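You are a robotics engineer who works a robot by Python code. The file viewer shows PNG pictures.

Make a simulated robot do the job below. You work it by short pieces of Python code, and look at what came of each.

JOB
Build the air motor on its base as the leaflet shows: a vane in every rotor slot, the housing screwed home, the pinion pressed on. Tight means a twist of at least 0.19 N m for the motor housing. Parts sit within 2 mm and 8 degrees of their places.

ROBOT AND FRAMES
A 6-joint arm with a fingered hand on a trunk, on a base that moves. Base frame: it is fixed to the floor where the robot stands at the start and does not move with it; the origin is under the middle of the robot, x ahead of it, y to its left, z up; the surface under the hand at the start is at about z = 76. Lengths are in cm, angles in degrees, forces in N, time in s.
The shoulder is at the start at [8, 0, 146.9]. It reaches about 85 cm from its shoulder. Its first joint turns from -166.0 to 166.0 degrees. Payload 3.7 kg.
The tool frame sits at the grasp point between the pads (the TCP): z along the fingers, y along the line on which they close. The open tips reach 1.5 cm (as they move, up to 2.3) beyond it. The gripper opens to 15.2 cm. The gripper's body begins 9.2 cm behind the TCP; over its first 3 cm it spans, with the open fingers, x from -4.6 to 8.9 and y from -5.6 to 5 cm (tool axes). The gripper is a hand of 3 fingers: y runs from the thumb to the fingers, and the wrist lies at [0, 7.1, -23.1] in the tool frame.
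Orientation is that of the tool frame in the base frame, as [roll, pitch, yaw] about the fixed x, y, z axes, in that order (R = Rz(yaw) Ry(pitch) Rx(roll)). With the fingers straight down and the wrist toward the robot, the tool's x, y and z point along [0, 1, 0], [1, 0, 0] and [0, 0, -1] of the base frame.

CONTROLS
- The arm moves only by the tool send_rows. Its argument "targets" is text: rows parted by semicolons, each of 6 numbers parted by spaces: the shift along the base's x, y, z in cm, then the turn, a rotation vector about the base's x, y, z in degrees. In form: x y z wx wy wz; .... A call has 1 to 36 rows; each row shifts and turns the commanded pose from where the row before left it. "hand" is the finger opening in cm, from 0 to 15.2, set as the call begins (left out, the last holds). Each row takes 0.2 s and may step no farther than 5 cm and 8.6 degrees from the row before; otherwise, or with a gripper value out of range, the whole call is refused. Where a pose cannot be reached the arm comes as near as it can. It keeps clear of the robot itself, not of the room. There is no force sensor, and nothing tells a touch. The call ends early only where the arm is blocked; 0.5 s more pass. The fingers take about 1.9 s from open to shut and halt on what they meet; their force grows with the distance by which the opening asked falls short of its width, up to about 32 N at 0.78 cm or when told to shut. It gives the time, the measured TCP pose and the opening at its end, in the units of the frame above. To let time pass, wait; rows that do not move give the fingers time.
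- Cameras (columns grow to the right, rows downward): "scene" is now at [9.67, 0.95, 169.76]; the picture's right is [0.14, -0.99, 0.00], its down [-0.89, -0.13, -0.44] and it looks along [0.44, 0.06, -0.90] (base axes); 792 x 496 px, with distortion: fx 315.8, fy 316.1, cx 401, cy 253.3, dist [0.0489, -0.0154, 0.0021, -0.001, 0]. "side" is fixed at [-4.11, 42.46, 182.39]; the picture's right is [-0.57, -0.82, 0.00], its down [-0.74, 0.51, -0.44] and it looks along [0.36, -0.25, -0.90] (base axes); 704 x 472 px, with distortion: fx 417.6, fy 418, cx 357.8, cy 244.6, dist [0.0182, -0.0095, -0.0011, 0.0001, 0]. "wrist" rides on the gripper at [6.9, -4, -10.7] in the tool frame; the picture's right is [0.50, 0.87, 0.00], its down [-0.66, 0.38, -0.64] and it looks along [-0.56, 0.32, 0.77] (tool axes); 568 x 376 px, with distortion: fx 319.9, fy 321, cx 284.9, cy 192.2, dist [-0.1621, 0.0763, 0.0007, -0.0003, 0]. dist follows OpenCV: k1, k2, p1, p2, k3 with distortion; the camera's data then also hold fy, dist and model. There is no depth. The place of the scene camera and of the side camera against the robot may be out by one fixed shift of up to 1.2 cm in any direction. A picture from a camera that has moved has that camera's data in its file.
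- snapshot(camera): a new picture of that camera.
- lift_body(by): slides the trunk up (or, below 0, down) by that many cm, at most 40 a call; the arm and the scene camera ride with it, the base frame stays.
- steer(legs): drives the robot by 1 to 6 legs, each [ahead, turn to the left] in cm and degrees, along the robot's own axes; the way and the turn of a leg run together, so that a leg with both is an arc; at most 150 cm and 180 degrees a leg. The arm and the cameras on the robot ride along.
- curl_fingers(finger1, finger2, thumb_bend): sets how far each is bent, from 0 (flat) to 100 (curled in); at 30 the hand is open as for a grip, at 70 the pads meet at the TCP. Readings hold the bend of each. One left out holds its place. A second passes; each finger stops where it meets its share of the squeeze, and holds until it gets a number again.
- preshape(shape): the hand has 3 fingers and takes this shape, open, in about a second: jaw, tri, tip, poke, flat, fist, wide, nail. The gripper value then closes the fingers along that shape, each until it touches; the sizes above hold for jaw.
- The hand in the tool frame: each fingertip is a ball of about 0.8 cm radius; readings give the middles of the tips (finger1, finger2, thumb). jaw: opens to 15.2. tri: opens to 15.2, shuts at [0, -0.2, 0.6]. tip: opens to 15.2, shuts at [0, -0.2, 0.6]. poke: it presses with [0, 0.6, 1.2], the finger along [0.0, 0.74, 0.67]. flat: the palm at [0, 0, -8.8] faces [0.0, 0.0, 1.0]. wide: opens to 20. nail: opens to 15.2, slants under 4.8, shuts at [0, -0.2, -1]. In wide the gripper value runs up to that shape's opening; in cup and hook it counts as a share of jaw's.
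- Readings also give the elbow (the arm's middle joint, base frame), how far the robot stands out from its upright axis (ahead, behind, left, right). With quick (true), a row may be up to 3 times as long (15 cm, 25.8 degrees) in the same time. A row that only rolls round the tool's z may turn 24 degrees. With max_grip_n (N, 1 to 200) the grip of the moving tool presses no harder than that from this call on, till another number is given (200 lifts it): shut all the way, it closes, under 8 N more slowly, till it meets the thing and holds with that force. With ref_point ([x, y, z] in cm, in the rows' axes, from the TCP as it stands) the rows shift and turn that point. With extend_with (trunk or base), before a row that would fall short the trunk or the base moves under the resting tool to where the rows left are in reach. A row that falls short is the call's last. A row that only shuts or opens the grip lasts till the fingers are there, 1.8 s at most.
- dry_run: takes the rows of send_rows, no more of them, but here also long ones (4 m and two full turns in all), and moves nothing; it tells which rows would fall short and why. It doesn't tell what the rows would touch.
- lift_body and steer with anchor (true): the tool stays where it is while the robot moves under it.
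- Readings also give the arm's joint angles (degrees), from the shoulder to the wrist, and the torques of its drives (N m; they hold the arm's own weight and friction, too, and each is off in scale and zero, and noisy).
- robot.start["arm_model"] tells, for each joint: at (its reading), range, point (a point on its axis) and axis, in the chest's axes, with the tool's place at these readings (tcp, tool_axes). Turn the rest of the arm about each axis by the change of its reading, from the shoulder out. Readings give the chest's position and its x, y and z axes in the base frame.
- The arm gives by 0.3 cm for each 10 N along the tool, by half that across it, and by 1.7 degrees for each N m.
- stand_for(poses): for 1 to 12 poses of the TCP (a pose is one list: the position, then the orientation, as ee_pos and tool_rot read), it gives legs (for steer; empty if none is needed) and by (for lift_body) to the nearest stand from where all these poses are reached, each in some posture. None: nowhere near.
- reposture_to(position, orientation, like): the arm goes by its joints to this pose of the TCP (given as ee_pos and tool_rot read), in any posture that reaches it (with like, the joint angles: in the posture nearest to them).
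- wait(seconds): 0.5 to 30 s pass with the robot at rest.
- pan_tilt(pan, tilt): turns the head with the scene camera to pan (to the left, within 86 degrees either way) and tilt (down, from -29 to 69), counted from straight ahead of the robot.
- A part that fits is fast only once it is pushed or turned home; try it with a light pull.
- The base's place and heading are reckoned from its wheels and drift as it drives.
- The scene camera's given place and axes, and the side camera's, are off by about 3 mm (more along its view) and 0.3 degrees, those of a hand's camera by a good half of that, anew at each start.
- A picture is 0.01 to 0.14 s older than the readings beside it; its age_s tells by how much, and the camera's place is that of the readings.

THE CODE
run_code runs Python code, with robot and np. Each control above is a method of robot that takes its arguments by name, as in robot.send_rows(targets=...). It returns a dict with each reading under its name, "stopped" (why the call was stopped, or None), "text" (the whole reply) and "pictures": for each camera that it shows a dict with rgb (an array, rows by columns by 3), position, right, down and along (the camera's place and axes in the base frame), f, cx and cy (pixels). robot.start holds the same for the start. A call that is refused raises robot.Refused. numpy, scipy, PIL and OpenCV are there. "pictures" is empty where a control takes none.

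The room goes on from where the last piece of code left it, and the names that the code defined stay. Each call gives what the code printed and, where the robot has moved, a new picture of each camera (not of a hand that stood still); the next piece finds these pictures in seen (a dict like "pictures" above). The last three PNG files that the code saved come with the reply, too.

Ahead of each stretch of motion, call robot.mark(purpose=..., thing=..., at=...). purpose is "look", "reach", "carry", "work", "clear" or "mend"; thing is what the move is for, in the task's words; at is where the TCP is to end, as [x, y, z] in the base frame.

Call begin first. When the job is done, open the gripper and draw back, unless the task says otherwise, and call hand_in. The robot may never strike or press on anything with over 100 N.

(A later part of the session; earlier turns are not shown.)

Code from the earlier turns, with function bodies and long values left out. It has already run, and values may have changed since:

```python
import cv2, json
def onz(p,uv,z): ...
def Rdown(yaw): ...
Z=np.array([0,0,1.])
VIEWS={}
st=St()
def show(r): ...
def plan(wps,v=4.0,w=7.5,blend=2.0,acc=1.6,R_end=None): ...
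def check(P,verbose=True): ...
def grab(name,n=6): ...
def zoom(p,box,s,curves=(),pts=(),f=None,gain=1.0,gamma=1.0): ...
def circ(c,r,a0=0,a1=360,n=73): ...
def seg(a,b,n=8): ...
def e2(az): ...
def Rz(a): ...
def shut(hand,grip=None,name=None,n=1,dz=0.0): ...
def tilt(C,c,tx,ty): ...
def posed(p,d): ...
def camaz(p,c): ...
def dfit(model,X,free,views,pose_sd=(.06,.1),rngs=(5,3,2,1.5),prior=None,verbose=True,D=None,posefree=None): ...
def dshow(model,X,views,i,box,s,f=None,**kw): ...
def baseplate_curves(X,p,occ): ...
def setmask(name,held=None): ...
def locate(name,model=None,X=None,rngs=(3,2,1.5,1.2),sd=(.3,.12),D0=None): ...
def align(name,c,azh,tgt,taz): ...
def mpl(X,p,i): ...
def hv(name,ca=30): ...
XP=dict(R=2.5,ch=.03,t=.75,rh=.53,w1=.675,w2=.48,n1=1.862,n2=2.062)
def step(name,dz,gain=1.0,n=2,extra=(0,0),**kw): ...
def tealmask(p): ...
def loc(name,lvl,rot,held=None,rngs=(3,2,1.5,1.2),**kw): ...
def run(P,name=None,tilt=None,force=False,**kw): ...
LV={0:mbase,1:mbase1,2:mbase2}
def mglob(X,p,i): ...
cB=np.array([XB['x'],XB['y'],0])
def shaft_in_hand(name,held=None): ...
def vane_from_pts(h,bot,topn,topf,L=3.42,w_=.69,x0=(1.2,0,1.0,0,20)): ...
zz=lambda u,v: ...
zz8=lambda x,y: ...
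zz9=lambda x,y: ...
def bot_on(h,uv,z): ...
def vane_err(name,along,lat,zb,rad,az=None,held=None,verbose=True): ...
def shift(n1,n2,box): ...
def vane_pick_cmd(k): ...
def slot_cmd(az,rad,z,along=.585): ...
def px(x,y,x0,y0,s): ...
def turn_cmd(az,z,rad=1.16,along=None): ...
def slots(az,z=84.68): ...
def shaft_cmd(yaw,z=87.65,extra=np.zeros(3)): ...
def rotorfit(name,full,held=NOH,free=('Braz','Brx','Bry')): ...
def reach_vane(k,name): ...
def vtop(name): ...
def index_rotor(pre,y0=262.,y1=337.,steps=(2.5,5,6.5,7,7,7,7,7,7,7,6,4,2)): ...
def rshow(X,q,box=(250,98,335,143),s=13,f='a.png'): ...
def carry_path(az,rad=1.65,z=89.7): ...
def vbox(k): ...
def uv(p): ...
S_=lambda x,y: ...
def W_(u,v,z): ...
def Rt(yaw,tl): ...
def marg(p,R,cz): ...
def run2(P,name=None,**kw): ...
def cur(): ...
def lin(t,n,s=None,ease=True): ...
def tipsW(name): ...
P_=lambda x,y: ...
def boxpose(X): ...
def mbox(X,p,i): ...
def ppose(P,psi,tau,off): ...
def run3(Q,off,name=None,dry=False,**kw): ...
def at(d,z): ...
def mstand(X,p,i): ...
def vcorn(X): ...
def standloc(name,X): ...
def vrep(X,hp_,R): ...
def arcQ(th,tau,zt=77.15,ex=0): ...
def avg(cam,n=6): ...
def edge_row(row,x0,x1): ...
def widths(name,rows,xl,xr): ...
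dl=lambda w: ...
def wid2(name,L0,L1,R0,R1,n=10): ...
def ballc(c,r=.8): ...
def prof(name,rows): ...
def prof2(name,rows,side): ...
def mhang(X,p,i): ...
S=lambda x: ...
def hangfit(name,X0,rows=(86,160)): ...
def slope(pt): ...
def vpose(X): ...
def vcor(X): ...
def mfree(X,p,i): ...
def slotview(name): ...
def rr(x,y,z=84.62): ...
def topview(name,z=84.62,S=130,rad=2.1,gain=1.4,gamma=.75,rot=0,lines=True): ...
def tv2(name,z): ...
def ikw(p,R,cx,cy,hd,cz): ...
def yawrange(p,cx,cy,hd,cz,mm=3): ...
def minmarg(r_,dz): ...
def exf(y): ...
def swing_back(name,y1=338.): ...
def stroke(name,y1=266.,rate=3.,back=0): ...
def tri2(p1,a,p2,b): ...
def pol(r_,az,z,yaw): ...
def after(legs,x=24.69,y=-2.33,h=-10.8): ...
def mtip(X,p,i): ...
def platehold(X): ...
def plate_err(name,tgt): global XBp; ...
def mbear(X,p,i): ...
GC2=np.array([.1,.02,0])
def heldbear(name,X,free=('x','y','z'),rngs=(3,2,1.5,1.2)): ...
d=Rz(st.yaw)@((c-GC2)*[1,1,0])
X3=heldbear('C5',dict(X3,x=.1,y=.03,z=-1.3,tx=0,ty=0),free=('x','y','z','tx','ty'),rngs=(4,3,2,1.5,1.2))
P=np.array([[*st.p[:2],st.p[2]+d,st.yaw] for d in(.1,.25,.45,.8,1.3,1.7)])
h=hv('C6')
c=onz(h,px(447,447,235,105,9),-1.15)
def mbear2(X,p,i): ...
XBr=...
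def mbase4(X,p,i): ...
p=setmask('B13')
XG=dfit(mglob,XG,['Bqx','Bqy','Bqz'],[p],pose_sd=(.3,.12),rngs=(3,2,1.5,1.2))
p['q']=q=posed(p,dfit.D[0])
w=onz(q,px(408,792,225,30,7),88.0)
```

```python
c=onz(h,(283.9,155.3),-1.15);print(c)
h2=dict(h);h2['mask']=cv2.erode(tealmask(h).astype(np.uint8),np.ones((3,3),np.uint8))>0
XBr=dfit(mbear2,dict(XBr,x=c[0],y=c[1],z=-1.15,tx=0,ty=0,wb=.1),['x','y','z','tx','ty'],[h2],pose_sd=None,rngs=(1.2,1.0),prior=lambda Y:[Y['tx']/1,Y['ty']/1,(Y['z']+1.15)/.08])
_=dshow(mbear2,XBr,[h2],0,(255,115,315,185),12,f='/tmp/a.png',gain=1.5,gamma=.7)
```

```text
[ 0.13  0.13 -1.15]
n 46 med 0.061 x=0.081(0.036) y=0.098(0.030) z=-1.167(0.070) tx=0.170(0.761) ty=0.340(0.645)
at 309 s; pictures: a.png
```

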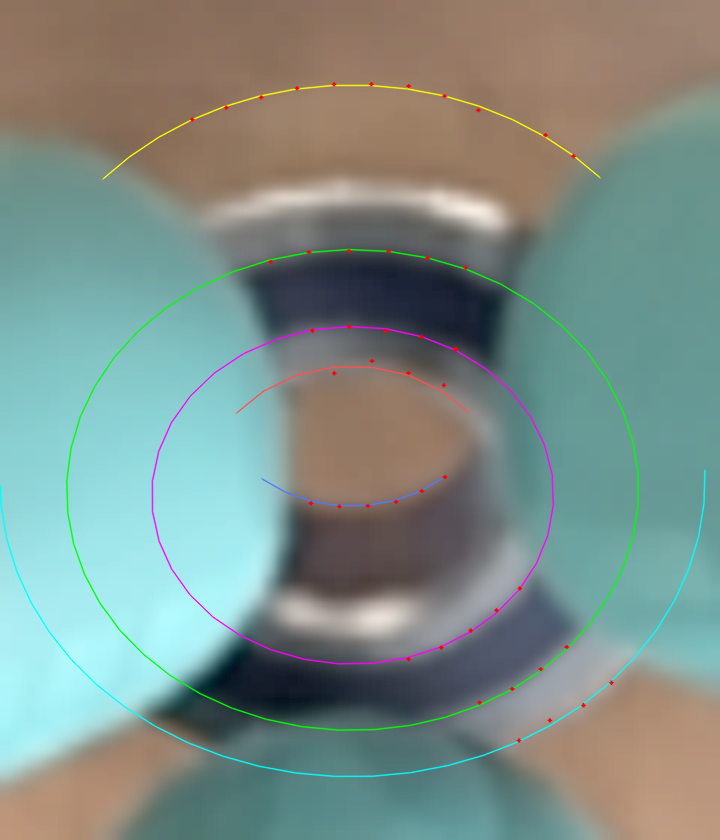

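```python
tipS=cB+[.01,.055,0];yP=295.
cBr=np.array([XBr['x'],XBr['y'],XBr['z']-.8])
t=np.array([*tipS[:2],90.55])-Rz(yP)@(cBr*[1,1,0])-np.array([-.42,-.22,0])
P=plan([(st.p[0]-.2,st.p[1]+1,83,239),(44.8,14,88,268),(41.2,25,91.3,289),(t[0]+.1,t[1]-.4,91.4,yP-.5),(*t,yP)],v=3.8,w=8,blend=2.5,acc=1.0)
r=run(P);grab('C7',10)
def bear_err(name,tgt):
    global XBr
    h=hv(name);h['mask']=cv2.erode(tealmask(h).astype(np.uint8),np.ones((3,3),np.uint8))>0
    XBr=dfit(mbear2,XBr,['x','y'],[h],pose_sd=None,rngs=(1.2,1.0))
    held=np.vstack([circ(np.array([XBr['x'],XBr['y'],XBr['z']+dz]),1.35,0,360,24) for dz in(0,-.8)])
    hp_,R=loc(name,4,False,held=held);w,e,_=align(name,np.array([XBr['x'],XBr['y'],XBr['z']-.8]),0,tgt,0);return e
e=bear_err('C7',tipS);ea=0
zoom(VIEWS['C7'],(255,105,315,185),11,f='/tmp/a.png',gain=1.3,gamma=.75)
```

```text
rows 13 min margin 10.1 at 7 end q [-101.01    6.79    0.    115.85  -36.35 -100.63 -129.07]
t 311.7 stop None ee [39.06, 30.33, 90.62] [180.0, 0.0, -65.3] w 2.05 | cmd [39.24 30.59 90.55] 295.0
  q [-101.5, 6.6, 0.0, 116.1, -36.6, -101.1, -128.6] tq [0.1, 6.67, -0.41, 2.49, -0.37, 0.64, -0.01] tips [[1.24, 0.81, 0.39], [-1.13, 0.64, 0.31], [0.03, -1.19, 0.38]] bend [67.0, 68.0, 66.0] chest [24.99, -2.3, 135.92] [24.69, -2.33, -10.8]
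n 42 med 0.070 x=0.083(0.008) y=0.145(0.010)
n 151 med 0.082 
 D [[-0.125, -0.053, -0.04, -0.02, -0.029, -0.05]]
 hand [38.809, 30.383, 90.608] [ -0.09   0.01 -65.28] minus cmd [-0.431, -0.205, 0.058] dyaw -0.28
 part at [38.973, 30.367, 88.641] err [-0.03, -0.031] az err 65.28
at 312 s; pictures: scene, wrist, side, a.png
```

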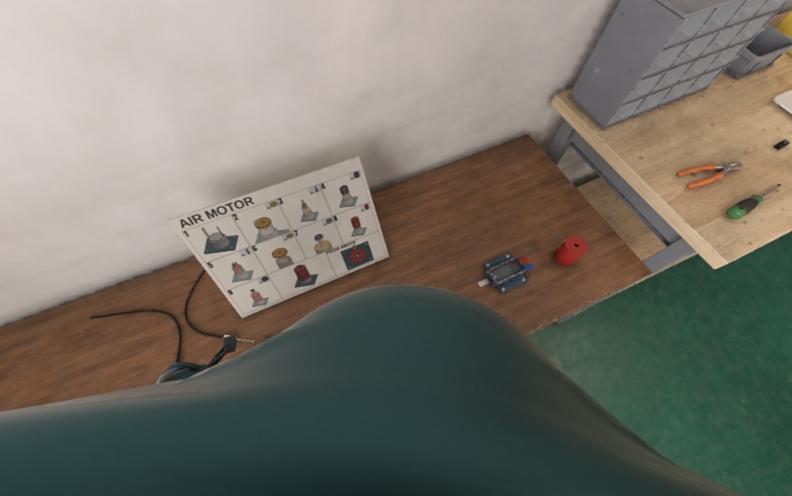

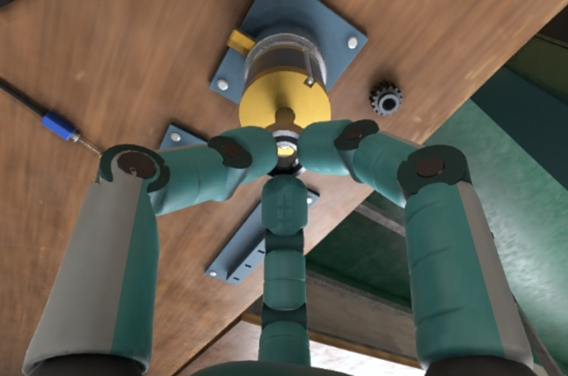

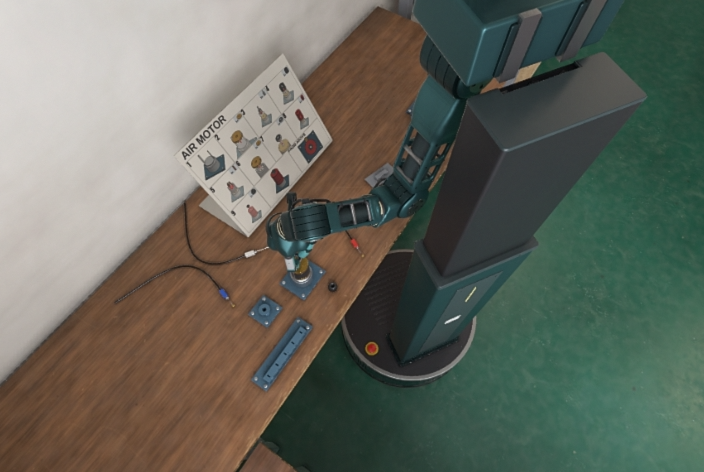

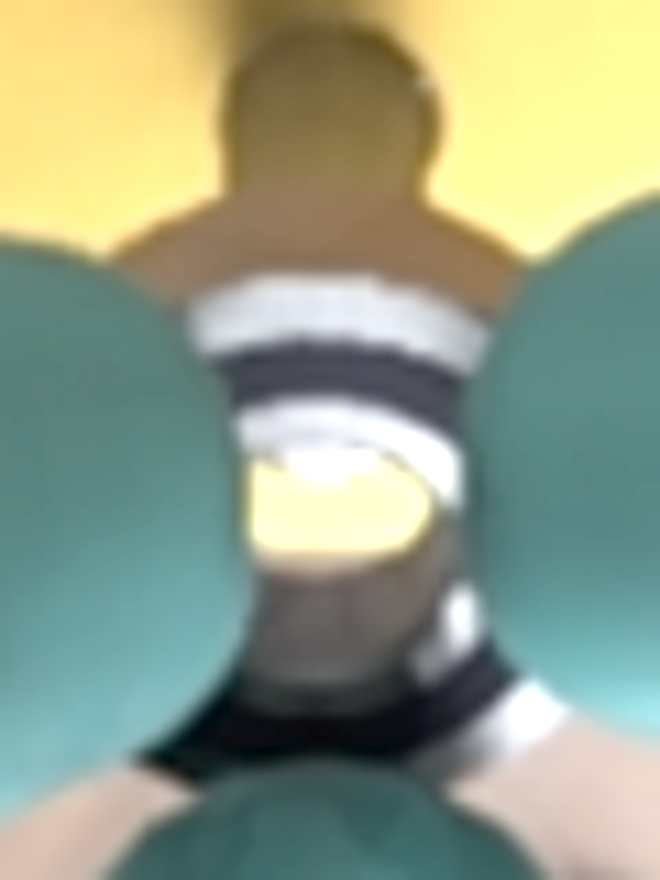

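```python
r=step('C8',-1.1,n=5)
e=bear_err('C8',tipS)
zoom(VIEWS['C8'],(255,105,315,185),11,f='/tmp/a.png',gain=1.3,gamma=.75)
```

```text
rows 5 min margin 14.7 at 0 end q [-101.08    5.96    0.    114.3   -36.14  -98.75 -127.59]
t 313.0 stop None ee [38.98, 30.36, 89.47] [180.0, 0.1, -65.3] w 2.05 | cmd [39.21 30.56 89.45] 295.0
  q [-101.5, 5.7, 0.0, 114.5, -36.3, -99.1, -127.0] tq [-0.2, 5.93, -0.47, 2.57, -0.52, 0.71, 0.0] tips [[1.24, 0.81, 0.39], [-1.13, 0.64, 0.31], [0.03, -1.19, 0.38]] bend [67.0, 68.0, 66.0] chest [24.98, -2.29, 135.91] [24.69, -2.33, -10.8]
n 49 med 0.076 x=0.084(0.008) y=0.146(0.010)
n 141 med 0.091 
 D [[-0.037, 0.03, 0.007, -0.016, -0.101, 0.026]]
 hand [38.824, 30.372, 89.468] [ -0.11   0.11 -65.38] minus cmd [-0.386, -0.185, 0.018] dyaw -0.38
 part at [38.986, 30.359, 87.501] err [-0.043, -0.023] az err 65.38
at 313 s; pictures: scene, wrist, side, a.png
```

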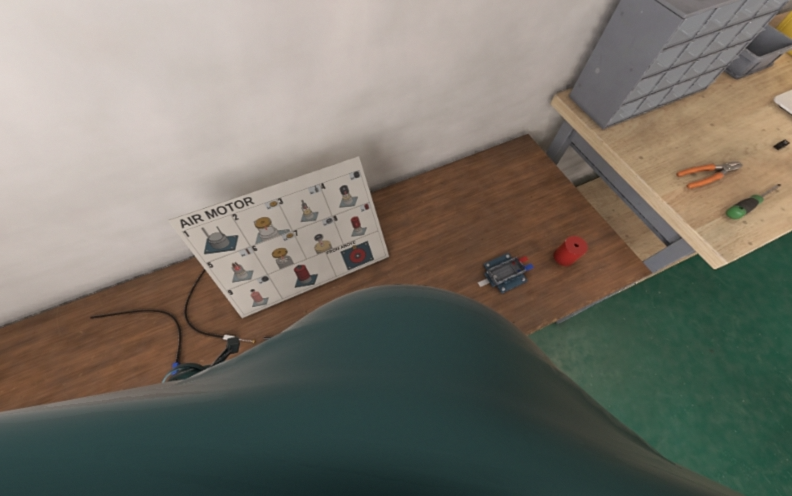

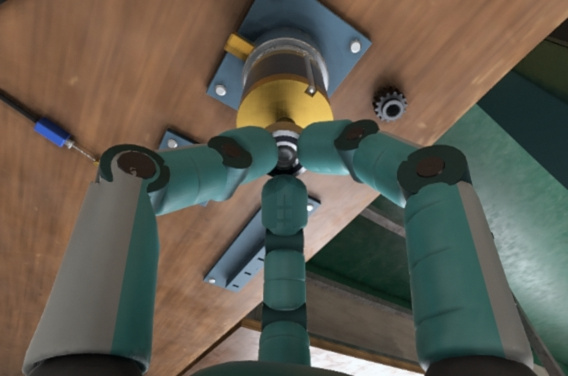

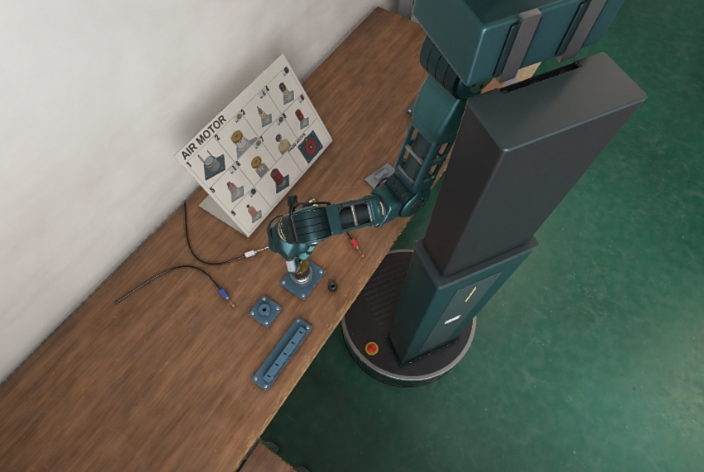

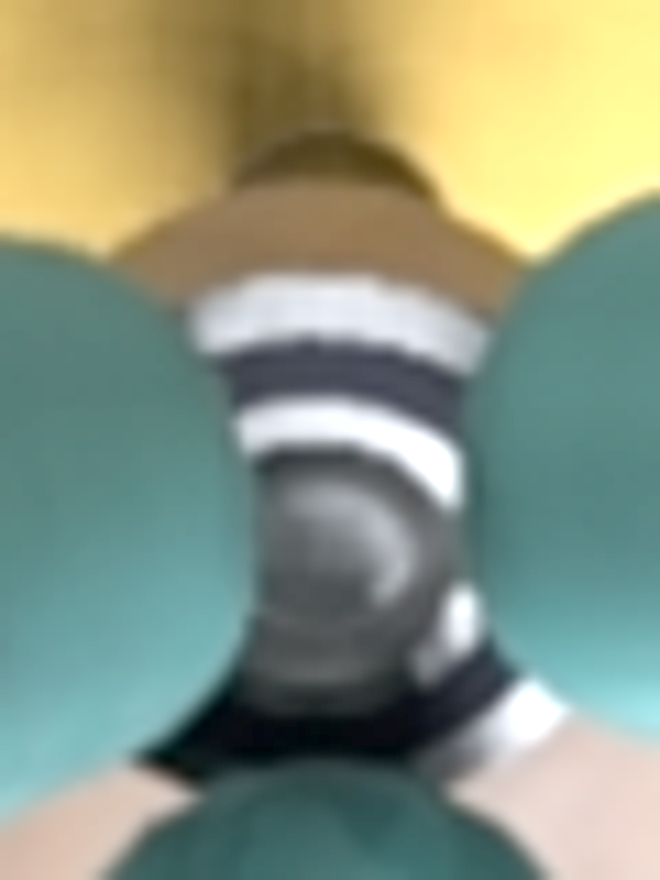

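```python
e=e*.6
r=step(None,-.48,n=2)
robot.mark(purpose='clear',thing='bearing',at=st.p.round(1).tolist())
r=shut(4.5,12,None)
grab('C9',10)
zoom(VIEWS['C9'],(235,75,335,185),9,f='/tmp/a.png',gain=1.1,gamma=.8)
```

```text
rows 2 min margin 16.6 at 0 end q [-101.11    5.63    0.    113.63  -36.07  -97.95 -126.97]
t 313.8 stop None ee [38.92, 30.41, 88.95] [180.0, 0.1, -65.4] w 2.05 | cmd [39.18 30.54 88.97] 295.0
  q [-101.5, 5.4, 0.0, 113.7, -36.2, -98.2, -126.3] tq [-0.14, 6.0, -0.46, 2.66, -0.51, 0.72, 0.03] tips [[1.24, 0.81, 0.39], [-1.13, 0.64, 0.31], [0.03, -1.19, 0.38]] bend [67.0, 68.0, 66.0] chest [24.98, -2.3, 135.92] [24.69, -2.33, -10.8]
rows 1 min margin 17.1 at 0 end q [-101.11    5.63    0.    113.59  -36.06  -97.93 -126.95]
t 314.7 stop None ee [38.93, 30.43, 88.95] [180.0, 0.1, -65.4] w 4.61 | cmd [39.18 30.54 88.97] 295.0
  q [-101.5, 5.4, 0.0, 113.7, -36.2, -98.2, -126.3] tq [-0.22, 6.33, -0.4, 2.76, -0.49, 0.5, -0.04] tips [[2.68, 1.44, 0.56], [-2.68, 1.51, 0.66], [-0.06, -3.13, 0.54]] bend [58.0, 58.0, 58.0] chest [24.99, -2.29, 135.92] [24.69, -2.33, -10.8]
at 315 s; pictures: scene, wrist, side, a.png
```

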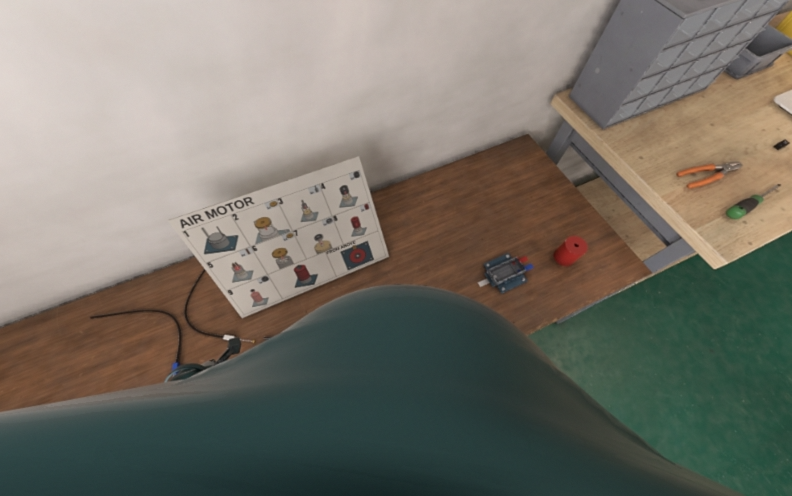

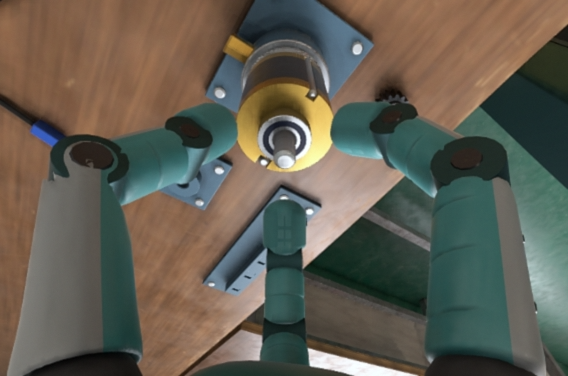

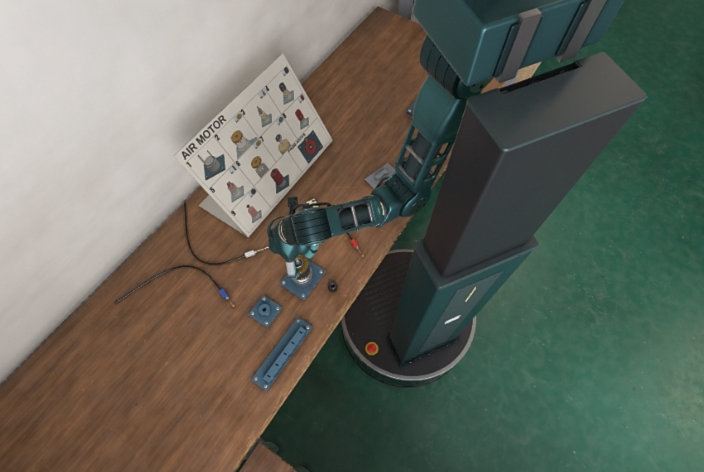

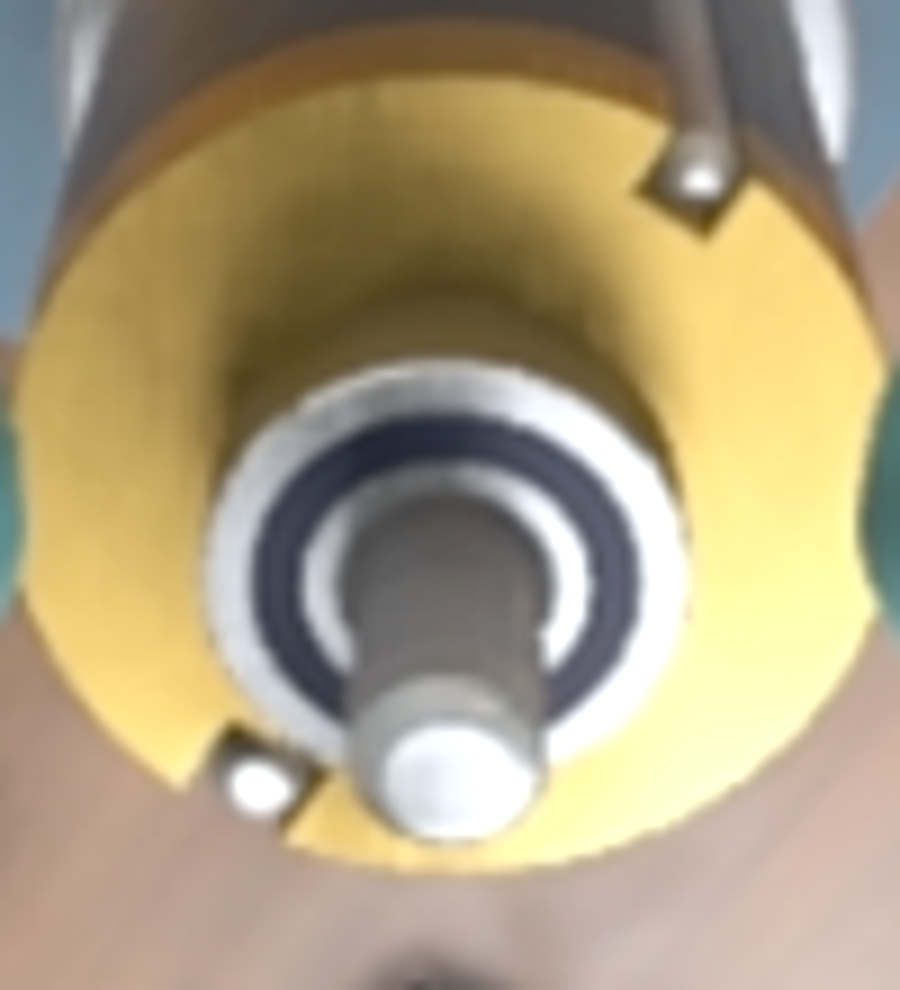

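```python
p=VIEWS['C9'];m=tealmask(p);cv2.circle(m.view(np.uint8),(285,139),29,1,-1);p['mask']=m;p['lvl']=4;p['rot']=False
hp_,R=locate('C9',mglob,XG);q=p['q']
for z in(86.2,86.34,86.5,86.7): print(z,onz(q,px(447,580,235,75,9),z)-cB)
print('tip',onz(q,px(450,760,235,75,9),88.0)-cB)
def mhous(X,p,i):
    c=np.array([X['x'],X['y'],76.0]);ca=camaz(p,c);H=X['H'];R_=X['R'];K=dict(thr=3);C=np.array(p['position']);dd=np.hypot(*(C-c)[:2]);sa=np.degrees(np.arccos(R_/dd))
    o=[(circ(c+Z*H,R_-.02,ca+100,ca+260,30),K),(circ(c+Z*H,R_-.02,ca-60,ca+60,20),K),(circ(c,R_,ca-60,ca+60,24),K),(circ(c+Z*H,X['rh'],0,360,16),K)]
    for s in(1,-1): n=e2(ca+s*sa)[0]*R_;o.append((seg(c+n+Z*.5,c+n+Z*(H-.5),20),K))
    return o
vs=[]
for n in('B1','B3'):
    p=VIEWS[n];p['mask']=tealmask(p);vs.append(p)
w=onz(vs[0],px(298,762,115,185,6),83.3);print(w)
XHo=dfit(mhous,dict(x=w[0],y=w[1],H=7.3,R=3.0,rh=.6),['x','y','H','R','rh'],vs,pose_sd=(.05,.1),rngs=(8,5,3,2,1.5))
_=dshow(mhous,XHo,vs,0,(115,185,245,345),6,f='/tmp/a.png',gain=1.3,gamma=.8)
```

```text
n 224 med 0.074 
 D [[0.05, 0.062, 0.105, 0.111, -0.064, -0.028]]
 hand [38.813, 30.387, 88.91] [ -0.05   0.18 -65.36] minus cmd [-0.371, -0.156, -0.06] dyaw -0.36
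86.2 [-0.04  0.09 86.2 ]
86.34 [ 0.03  0.04 86.34]
86.5 [ 0.11 -0.02 86.5 ]
86.7 [ 0.21 -0.08 86.7 ]
tip [ 0.    0.04 88.  ]
[ 71.16 -52.74  83.3 ]
n 182 med 0.237 x=71.359(0.069) y=-52.723(0.047) H=7.225(0.020) R=2.858(0.012) rh=0.634(0.020)
 D [[0.015, 0.026, 0.003, 0.041, 0.062, 0.038], [-0.015, -0.026, -0.002, -0.03, 0.016, -0.036]]
at 315 s; pictures: a.png
```

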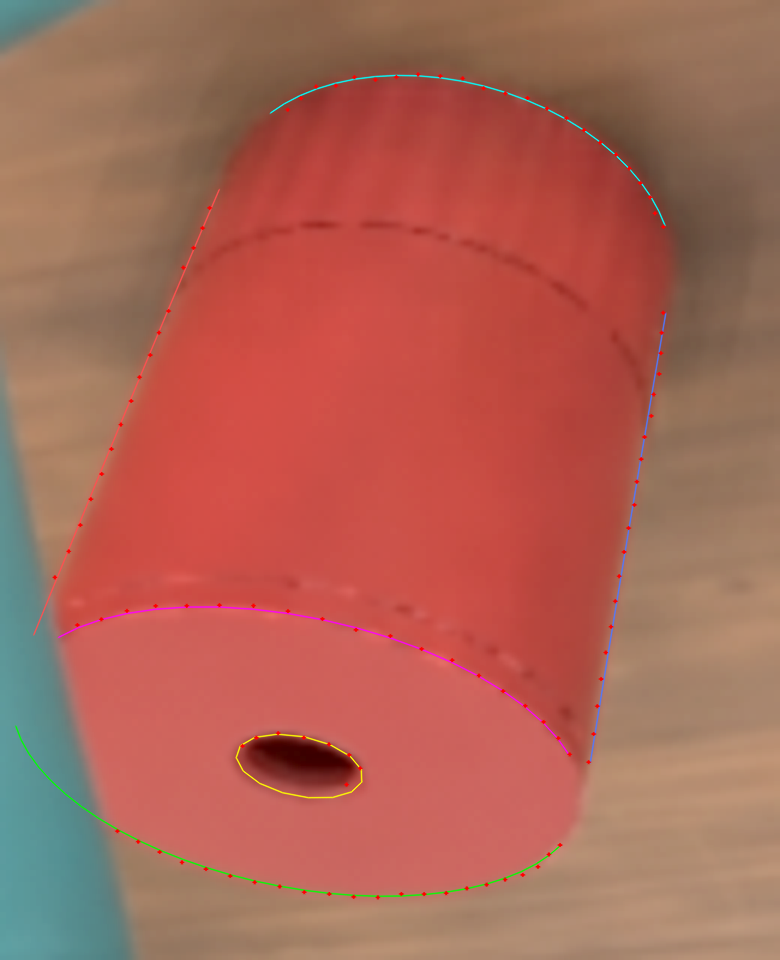

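```python
pH=np.array([XHo['x'],XHo['y'],0]);yH=195.
t=pH-Rz(yH)@GC2+[.25,.1,0];t[2]=100.0
print([(z,cz,round(ikw([*t[:2],z],Rdown(yH),24.9,-2.3,-10.8,cz)[1],1)) for z,cz in((100,136),(86,122),(79.5,122))])
W=[(st.p[0]+.2,st.p[1]-.3,92.3,295),pol(36.5,58,94.5,283),pol(38,32,96,262),pol(41,6,97.5,240),pol(47,-20,99,218),pol(56,-41,100,201),(*t,yH)]
P=plan(W,v=4.8,w=8,blend=4,acc=1.4);print(check(P))
robot.mark(purpose='reach',thing='motor housing',at=[round(float(t[0]),1),round(float(t[1]),1),79.5])
r=run(P,hand=8.0);grab('H0',4)
```

```text
[(100, 136, np.float64(19.1)), (86, 122, np.float64(19.1)), (79.5, 122, np.float64(11.3))]
rows 25 min margin 11.6 at 2 end q [  37.54   54.61    0.     51.8   -17.69  -70.4  -153.04]
11.556500131440572
rows 25 min margin 11.6 at 2 end q [  37.54   54.61    0.     51.8   -17.69  -70.4  -153.04]
t 320.2 stop None ee [71.44, -52.76, 99.84] [179.8, 0.1, -165.0] w 7.95 | cmd [ 71.7  -52.58 100.  ] 195.0
  q [37.9, 54.5, 0.0, 51.9, -17.3, -70.5, -153.4] tq [-0.48, 15.1, -0.44, 3.25, -0.38, 0.72, 0.0] tips [[4.14, 2.37, 0.56], [-4.13, 2.38, 0.58], [0.05, -4.77, 0.58]] bend [49.0, 49.0, 49.0] chest [25.0, -2.31, 135.92] [24.69, -2.33, -10.8]
at 320 s; pictures: scene, wrist, side
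```

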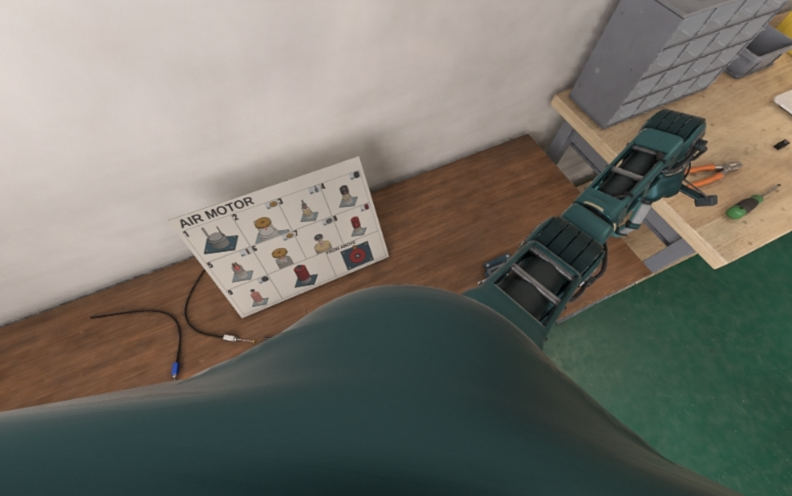

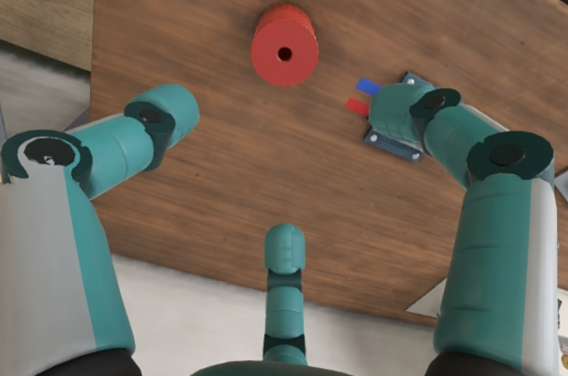

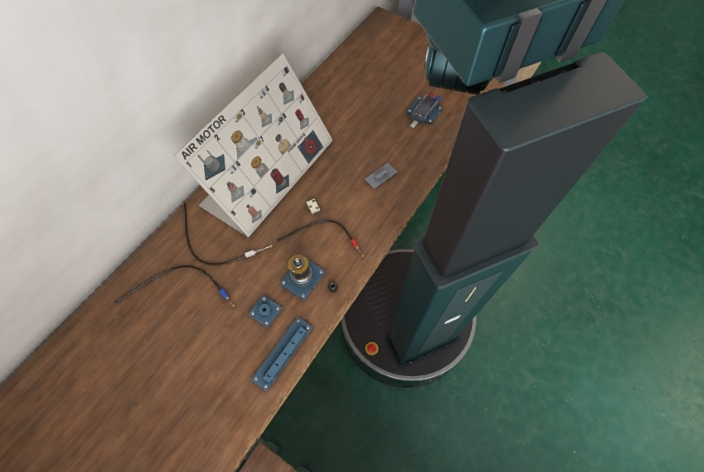

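```python
def trunk(by):
    r=robot.lift_body(by=by);st.r=r;st.p=st.p+Z*by;show(r);return r
r=trunk(-14);grab('H1',8)
def mhh(X,p,i):
    c=np.array([X['x'],X['y'],X['z']]);ca=30;H=X['H'];R_=X['R'];K=dict(thr=3);C=np.array(p['position']);dd=np.hypot(*(C-c)[:2]);sa=np.degrees(np.arccos(R_/dd));b=c-Z*H
    o=[(circ(c,R_-.02,ca+85,ca+275,40),K),(circ(c,R_-.02,ca-60,ca+60,24),K),(circ(b,R_,ca-62,ca+62,30),K),(circ(c,X['rh'],0,360,16),dict(thr=3,w=.5))]
    for s in(1,-1): n=e2(ca+s*sa)[0]*R_;o.append((seg(b+n+Z*.4,c+n-Z*.5,24),K))
    if 'tx' in X: o=[(tilt(C_,c,X['tx'],X['ty']),k) for C_,k in o]
    return o
h=hv('H1');z0=83.22-st.r['ee_pos'][2]
XHh=dfit(mhh,dict(x=.1,y=0,z=z0,H=7.22,R=2.86,rh=.62),['x','y','z','H','rh'],[h],pose_sd=None,rngs=(8,5,3,2,1.5,1.2));print(z0)
_=dshow(mhh,XHh,[h],0,(200,40,370,210),5,f='/tmp/a.png',gain=1.3,gamma=.8)
```

```text
t 322.5 stop None ee [71.32, -52.88, 85.99] [179.8, 0.1, -165.0] w 7.95 | cmd [ 71.7  -52.58  86.  ] 195.0
  q [37.9, 54.7, 0.0, 51.7, -17.3, -70.4, -153.4] tq [-0.27, 15.09, -0.38, 2.91, -0.34, 0.81, -0.01] tips [[4.14, 2.37, 0.56], [-4.13, 2.38, 0.58], [0.05, -4.77, 0.58]] bend [49.0, 49.0, 49.0] chest [24.93, -2.27, 122.12] [24.69, -2.33, -10.8]
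n 131 med 0.193 x=0.019(0.011) y=-0.066(0.006) z=-2.846(0.019) H=7.331(0.060) rh=0.546(0.019)
-2.769999999999996
at 323 s; pictures: scene, wrist, side, a.png
```

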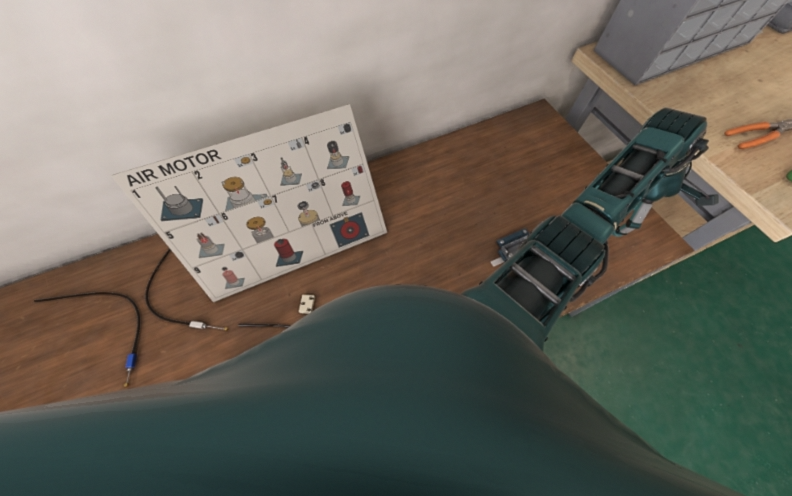

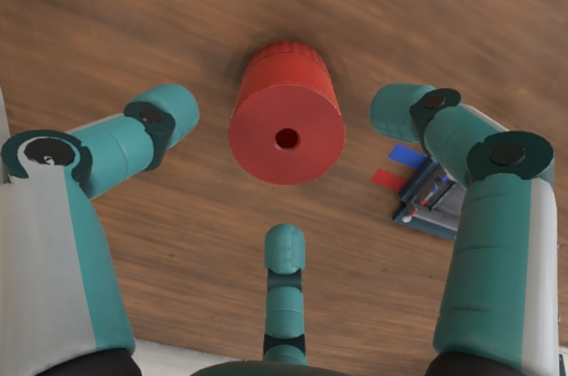

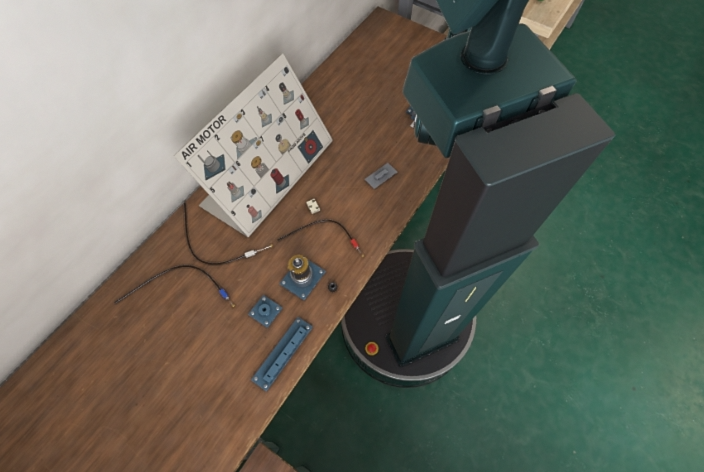

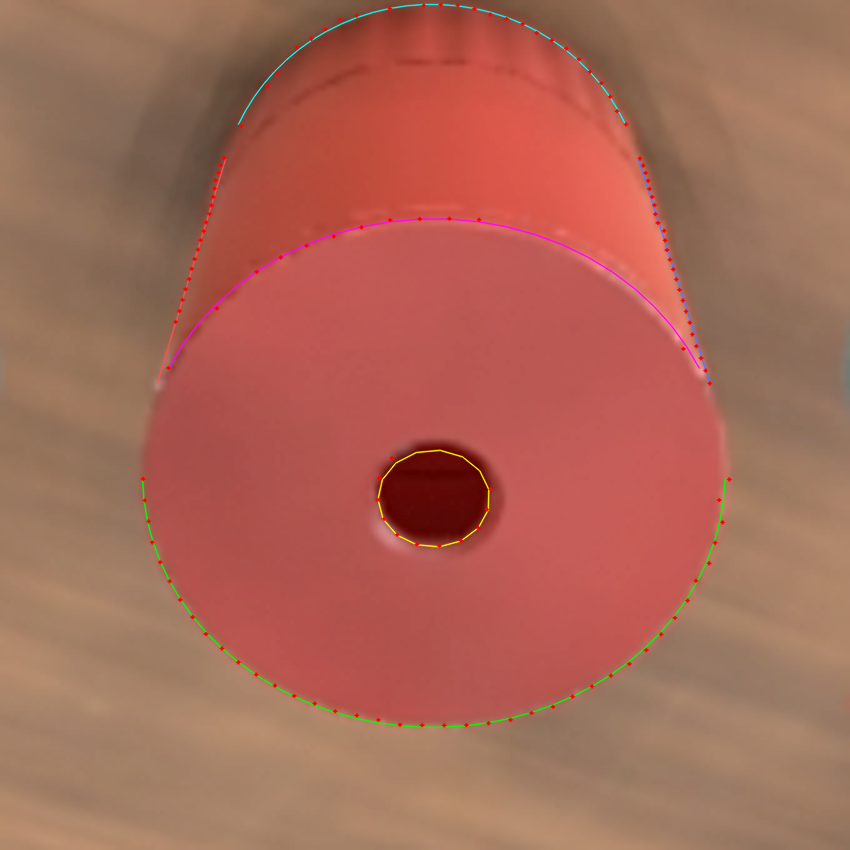

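```python
d=Rz(st.yaw)@(np.array([XHh['x'],XHh['y'],0])-GC2)
t=st.p+d+Z*(XHh['z']-3.65);print(t)
s=np.r_[st.p,st.yaw];T=np.r_[t,st.yaw]
P=np.array([s+(T-s)*f for f in(.12,.38,.68,.9,1)])
r=run(P,hand=7.2)
r=shut(0,16,'H2')
robot.mark(purpose='carry',thing='motor housing',at=[38.9,30.3,84.2])
r=run(np.array([[*st.p[:2],st.p[2]+d_,st.yaw] for d_ in(.3,1.0,1.7,2.0)]));grab('H3',10)
def heldh(name,X,free=('x','y','z','tx','ty'),rngs=(3,2,1.5,1.2)):
    return dfit(mhh,X,list(free),[hv(name)],pose_sd=None,rngs=rngs)
XHh=heldh('H3',dict(XHh,x=.1,y=.02,z=3.65,H=7.25,rh=.62,tx=0,ty=0),free=('x','y','z','H','tx','ty'),rngs=(8,5,3,2,1.5,1.2))
_=dshow(mhh,XHh,[hv('H3')],0,(160,60,410,340),3.6,f='/tmp/a.png',gain=1.3,gamma=.8)
```

```text
[ 71.76 -52.47  79.5 ]
rows 5 min margin 11.5 at 4 end q [  37.4    53.96    0.     38.64  -19.99  -57.35 -147.92]
t 324.0 stop None ee [71.37, -52.64, 79.36] [179.8, 0.1, -165.0] w 7.21 | cmd [ 71.76 -52.47  79.5 ] 195.0
  q [37.8, 53.3, 0.0, 40.1, -19.4, -58.1, -148.8] tq [-0.12, 15.26, -0.54, 3.09, -0.2, 0.62, -0.05] tips [[3.88, 2.22, 0.62], [-3.8, 2.16, 0.62], [0.04, -4.42, 0.57]] bend [51.0, 51.0, 51.0] chest [24.94, -2.3, 122.12] [24.69, -2.33, -10.8]
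rows 1 min margin 11.7 at 0 end q [  37.38   53.86    0.     38.88  -19.97  -57.48 -147.96]
t 325.3 stop None ee [71.36, -52.63, 79.37] [179.8, 0.1, -165.0] w 5.24 | cmd [ 71.76 -52.47  79.5 ] 195.0
  q [37.8, 53.2, 0.0, 40.3, -19.3, -58.2, -148.8] tq [-0.15, 15.56, -0.56, 2.92, -0.38, 0.71, 0.0] tips [[2.89, 1.68, 0.6], [-3.0, 1.8, 0.61], [0.0, -3.5, 0.67]] bend [56.0, 56.0, 56.0] chest [24.94, -2.28, 122.12] [24.69, -2.33, -10.8]
rows 4 min margin 12.3 at 0 end q [  37.4    53.58    0.     43.78  -19.05  -61.84 -149.77]
t 326.4 stop None ee [71.57, -52.63, 81.34] [179.8, 0.1, -165.0] w 5.24 | cmd [ 71.76 -52.47  81.5 ] 195.0
  q [37.7, 53.3, 0.0, 44.4, -18.6, -62.1, -150.3] tq [-0.23, 15.72, -0.4, 3.3, -0.27, 0.73, -0.06] tips [[2.89, 1.68, 0.6], [-2.97, 1.74, 0.59], [0.02, -3.37, 0.62]] bend [57.0, 56.0, 56.0] chest [24.95, -2.3, 122.12] [24.69, -2.33, -10.8]
n 106 med 0.202 x=0.028(0.008) y=0.148(0.007) z=3.833(0.009) H=7.768(0.068) tx=-1.179(0.117) ty=1.521(0.123)
at 326 s; pictures: scene, wrist, side, a.png
```

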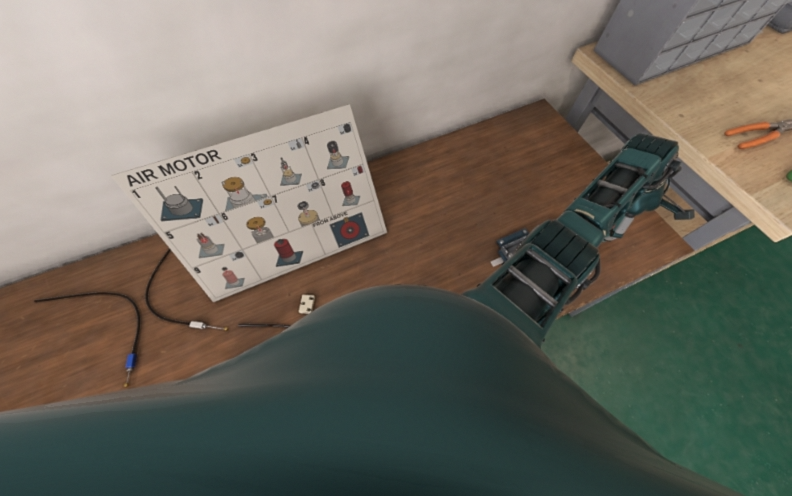

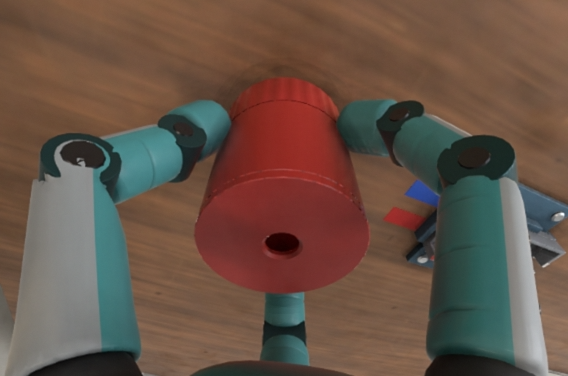

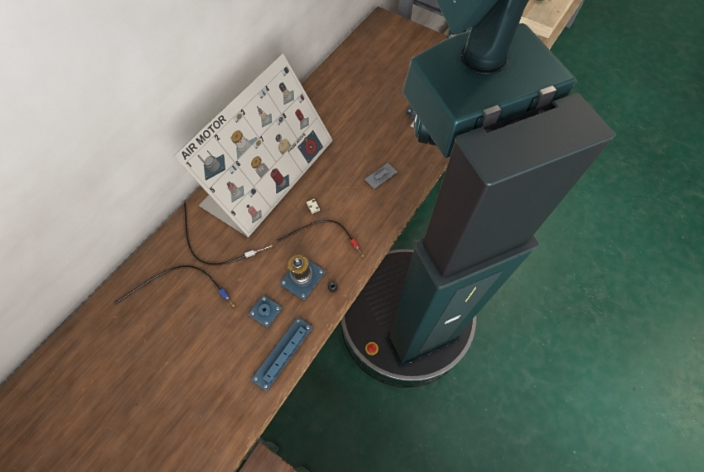

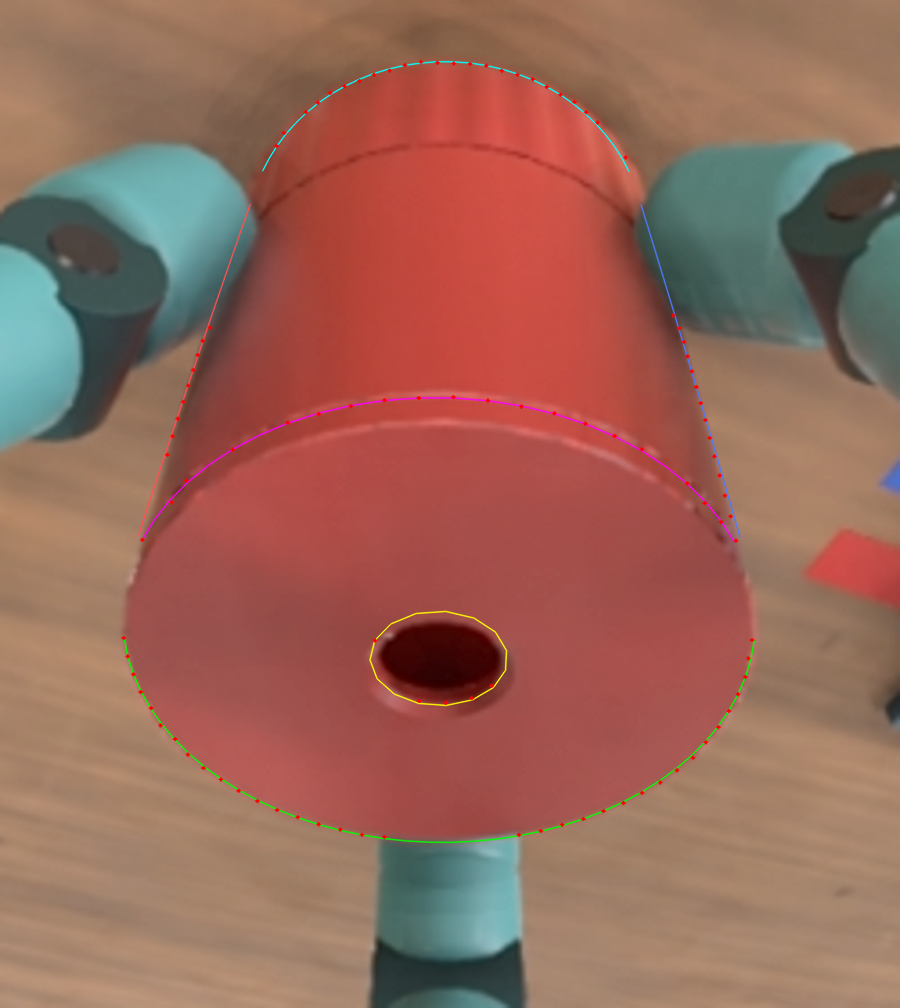

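```python
def mhh(X,p,i):
    c=np.array([X['x'],X['y'],X['z']]);ca=30;H=X['H'];R_=X['R'];K=dict(thr=3);C=np.array(p['position']);dd=np.hypot(*(C-c)[:2]);sa=np.degrees(np.arccos(R_/dd));b=c-Z*H
    o=[(circ(c-Z*.02,R_-.02,ca+85,ca+275,50),K),(circ(c-Z*.02,R_-.02,ca-60,ca+60,24),dict(thr=2,w=.4)),(circ(b+Z*.02,R_-.02,ca-62,ca+62,40),K),(circ(c-Z*.02,X['rh'],ca-70,ca+70,10),dict(thr=3,w=.5))]
    for s in(1,-1): n=e2(ca+s*sa)[0]*R_;o.append((seg(b+n+Z*.4,c+n-Z*.6,30),K))
    if 'tx' in X: o=[(tilt(C_,c,X['tx'],X['ty']),k) for C_,k in o]
    return o
h=hv('H3');c=onz(h,px(442,665,160,60,3.6),3.8);print(c)
XHh=heldh('H3',dict(XHh,x=c[0],y=c[1],z=3.8,H=7.25,rh=.6,tx=0,ty=0),free=('x','y','z','tx','ty','rh'),rngs=(2.5,2,1.5,1.2))
_=dshow(mhh,XHh,[hv('H3')],0,(160,60,410,340),3.6,f='/tmp/a.png',gain=1.3,gamma=.8)
X_=heldh('H3',XHh,free=('x','y','z','tx','ty','rh','H'),rngs=(1.5,1.2))
X_=heldh('H2',XHh,free=('x','y','z','tx','ty','rh','H'),rngs=(2.5,1.5,1.2))
zoom(VIEWS['z6'],(235,30,340,100),11,f='/tmp/b.png',gain=1.2,gamma=.8)
```

```text
[-0.05  0.06  3.8 ]
n 140 med 0.166 x=-0.097(0.009) y=0.075(0.007) z=3.881(0.008) tx=0.301(0.109) ty=-1.188(0.095) rh=0.697(0.019)
n 140 med 0.117 x=-0.103(0.009) y=0.076(0.007) z=3.870(0.008) tx=0.053(0.134) ty=-0.839(0.143) rh=0.689(0.018) H=7.398(0.048)
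n 135 med 0.140 x=-0.093(0.010) y=0.061(0.007) z=3.800(0.008) tx=0.075(0.134) ty=-0.383(0.139) rh=0.683(0.019) H=7.497(0.055)
at 326 s; pictures: a.png, b.png
```

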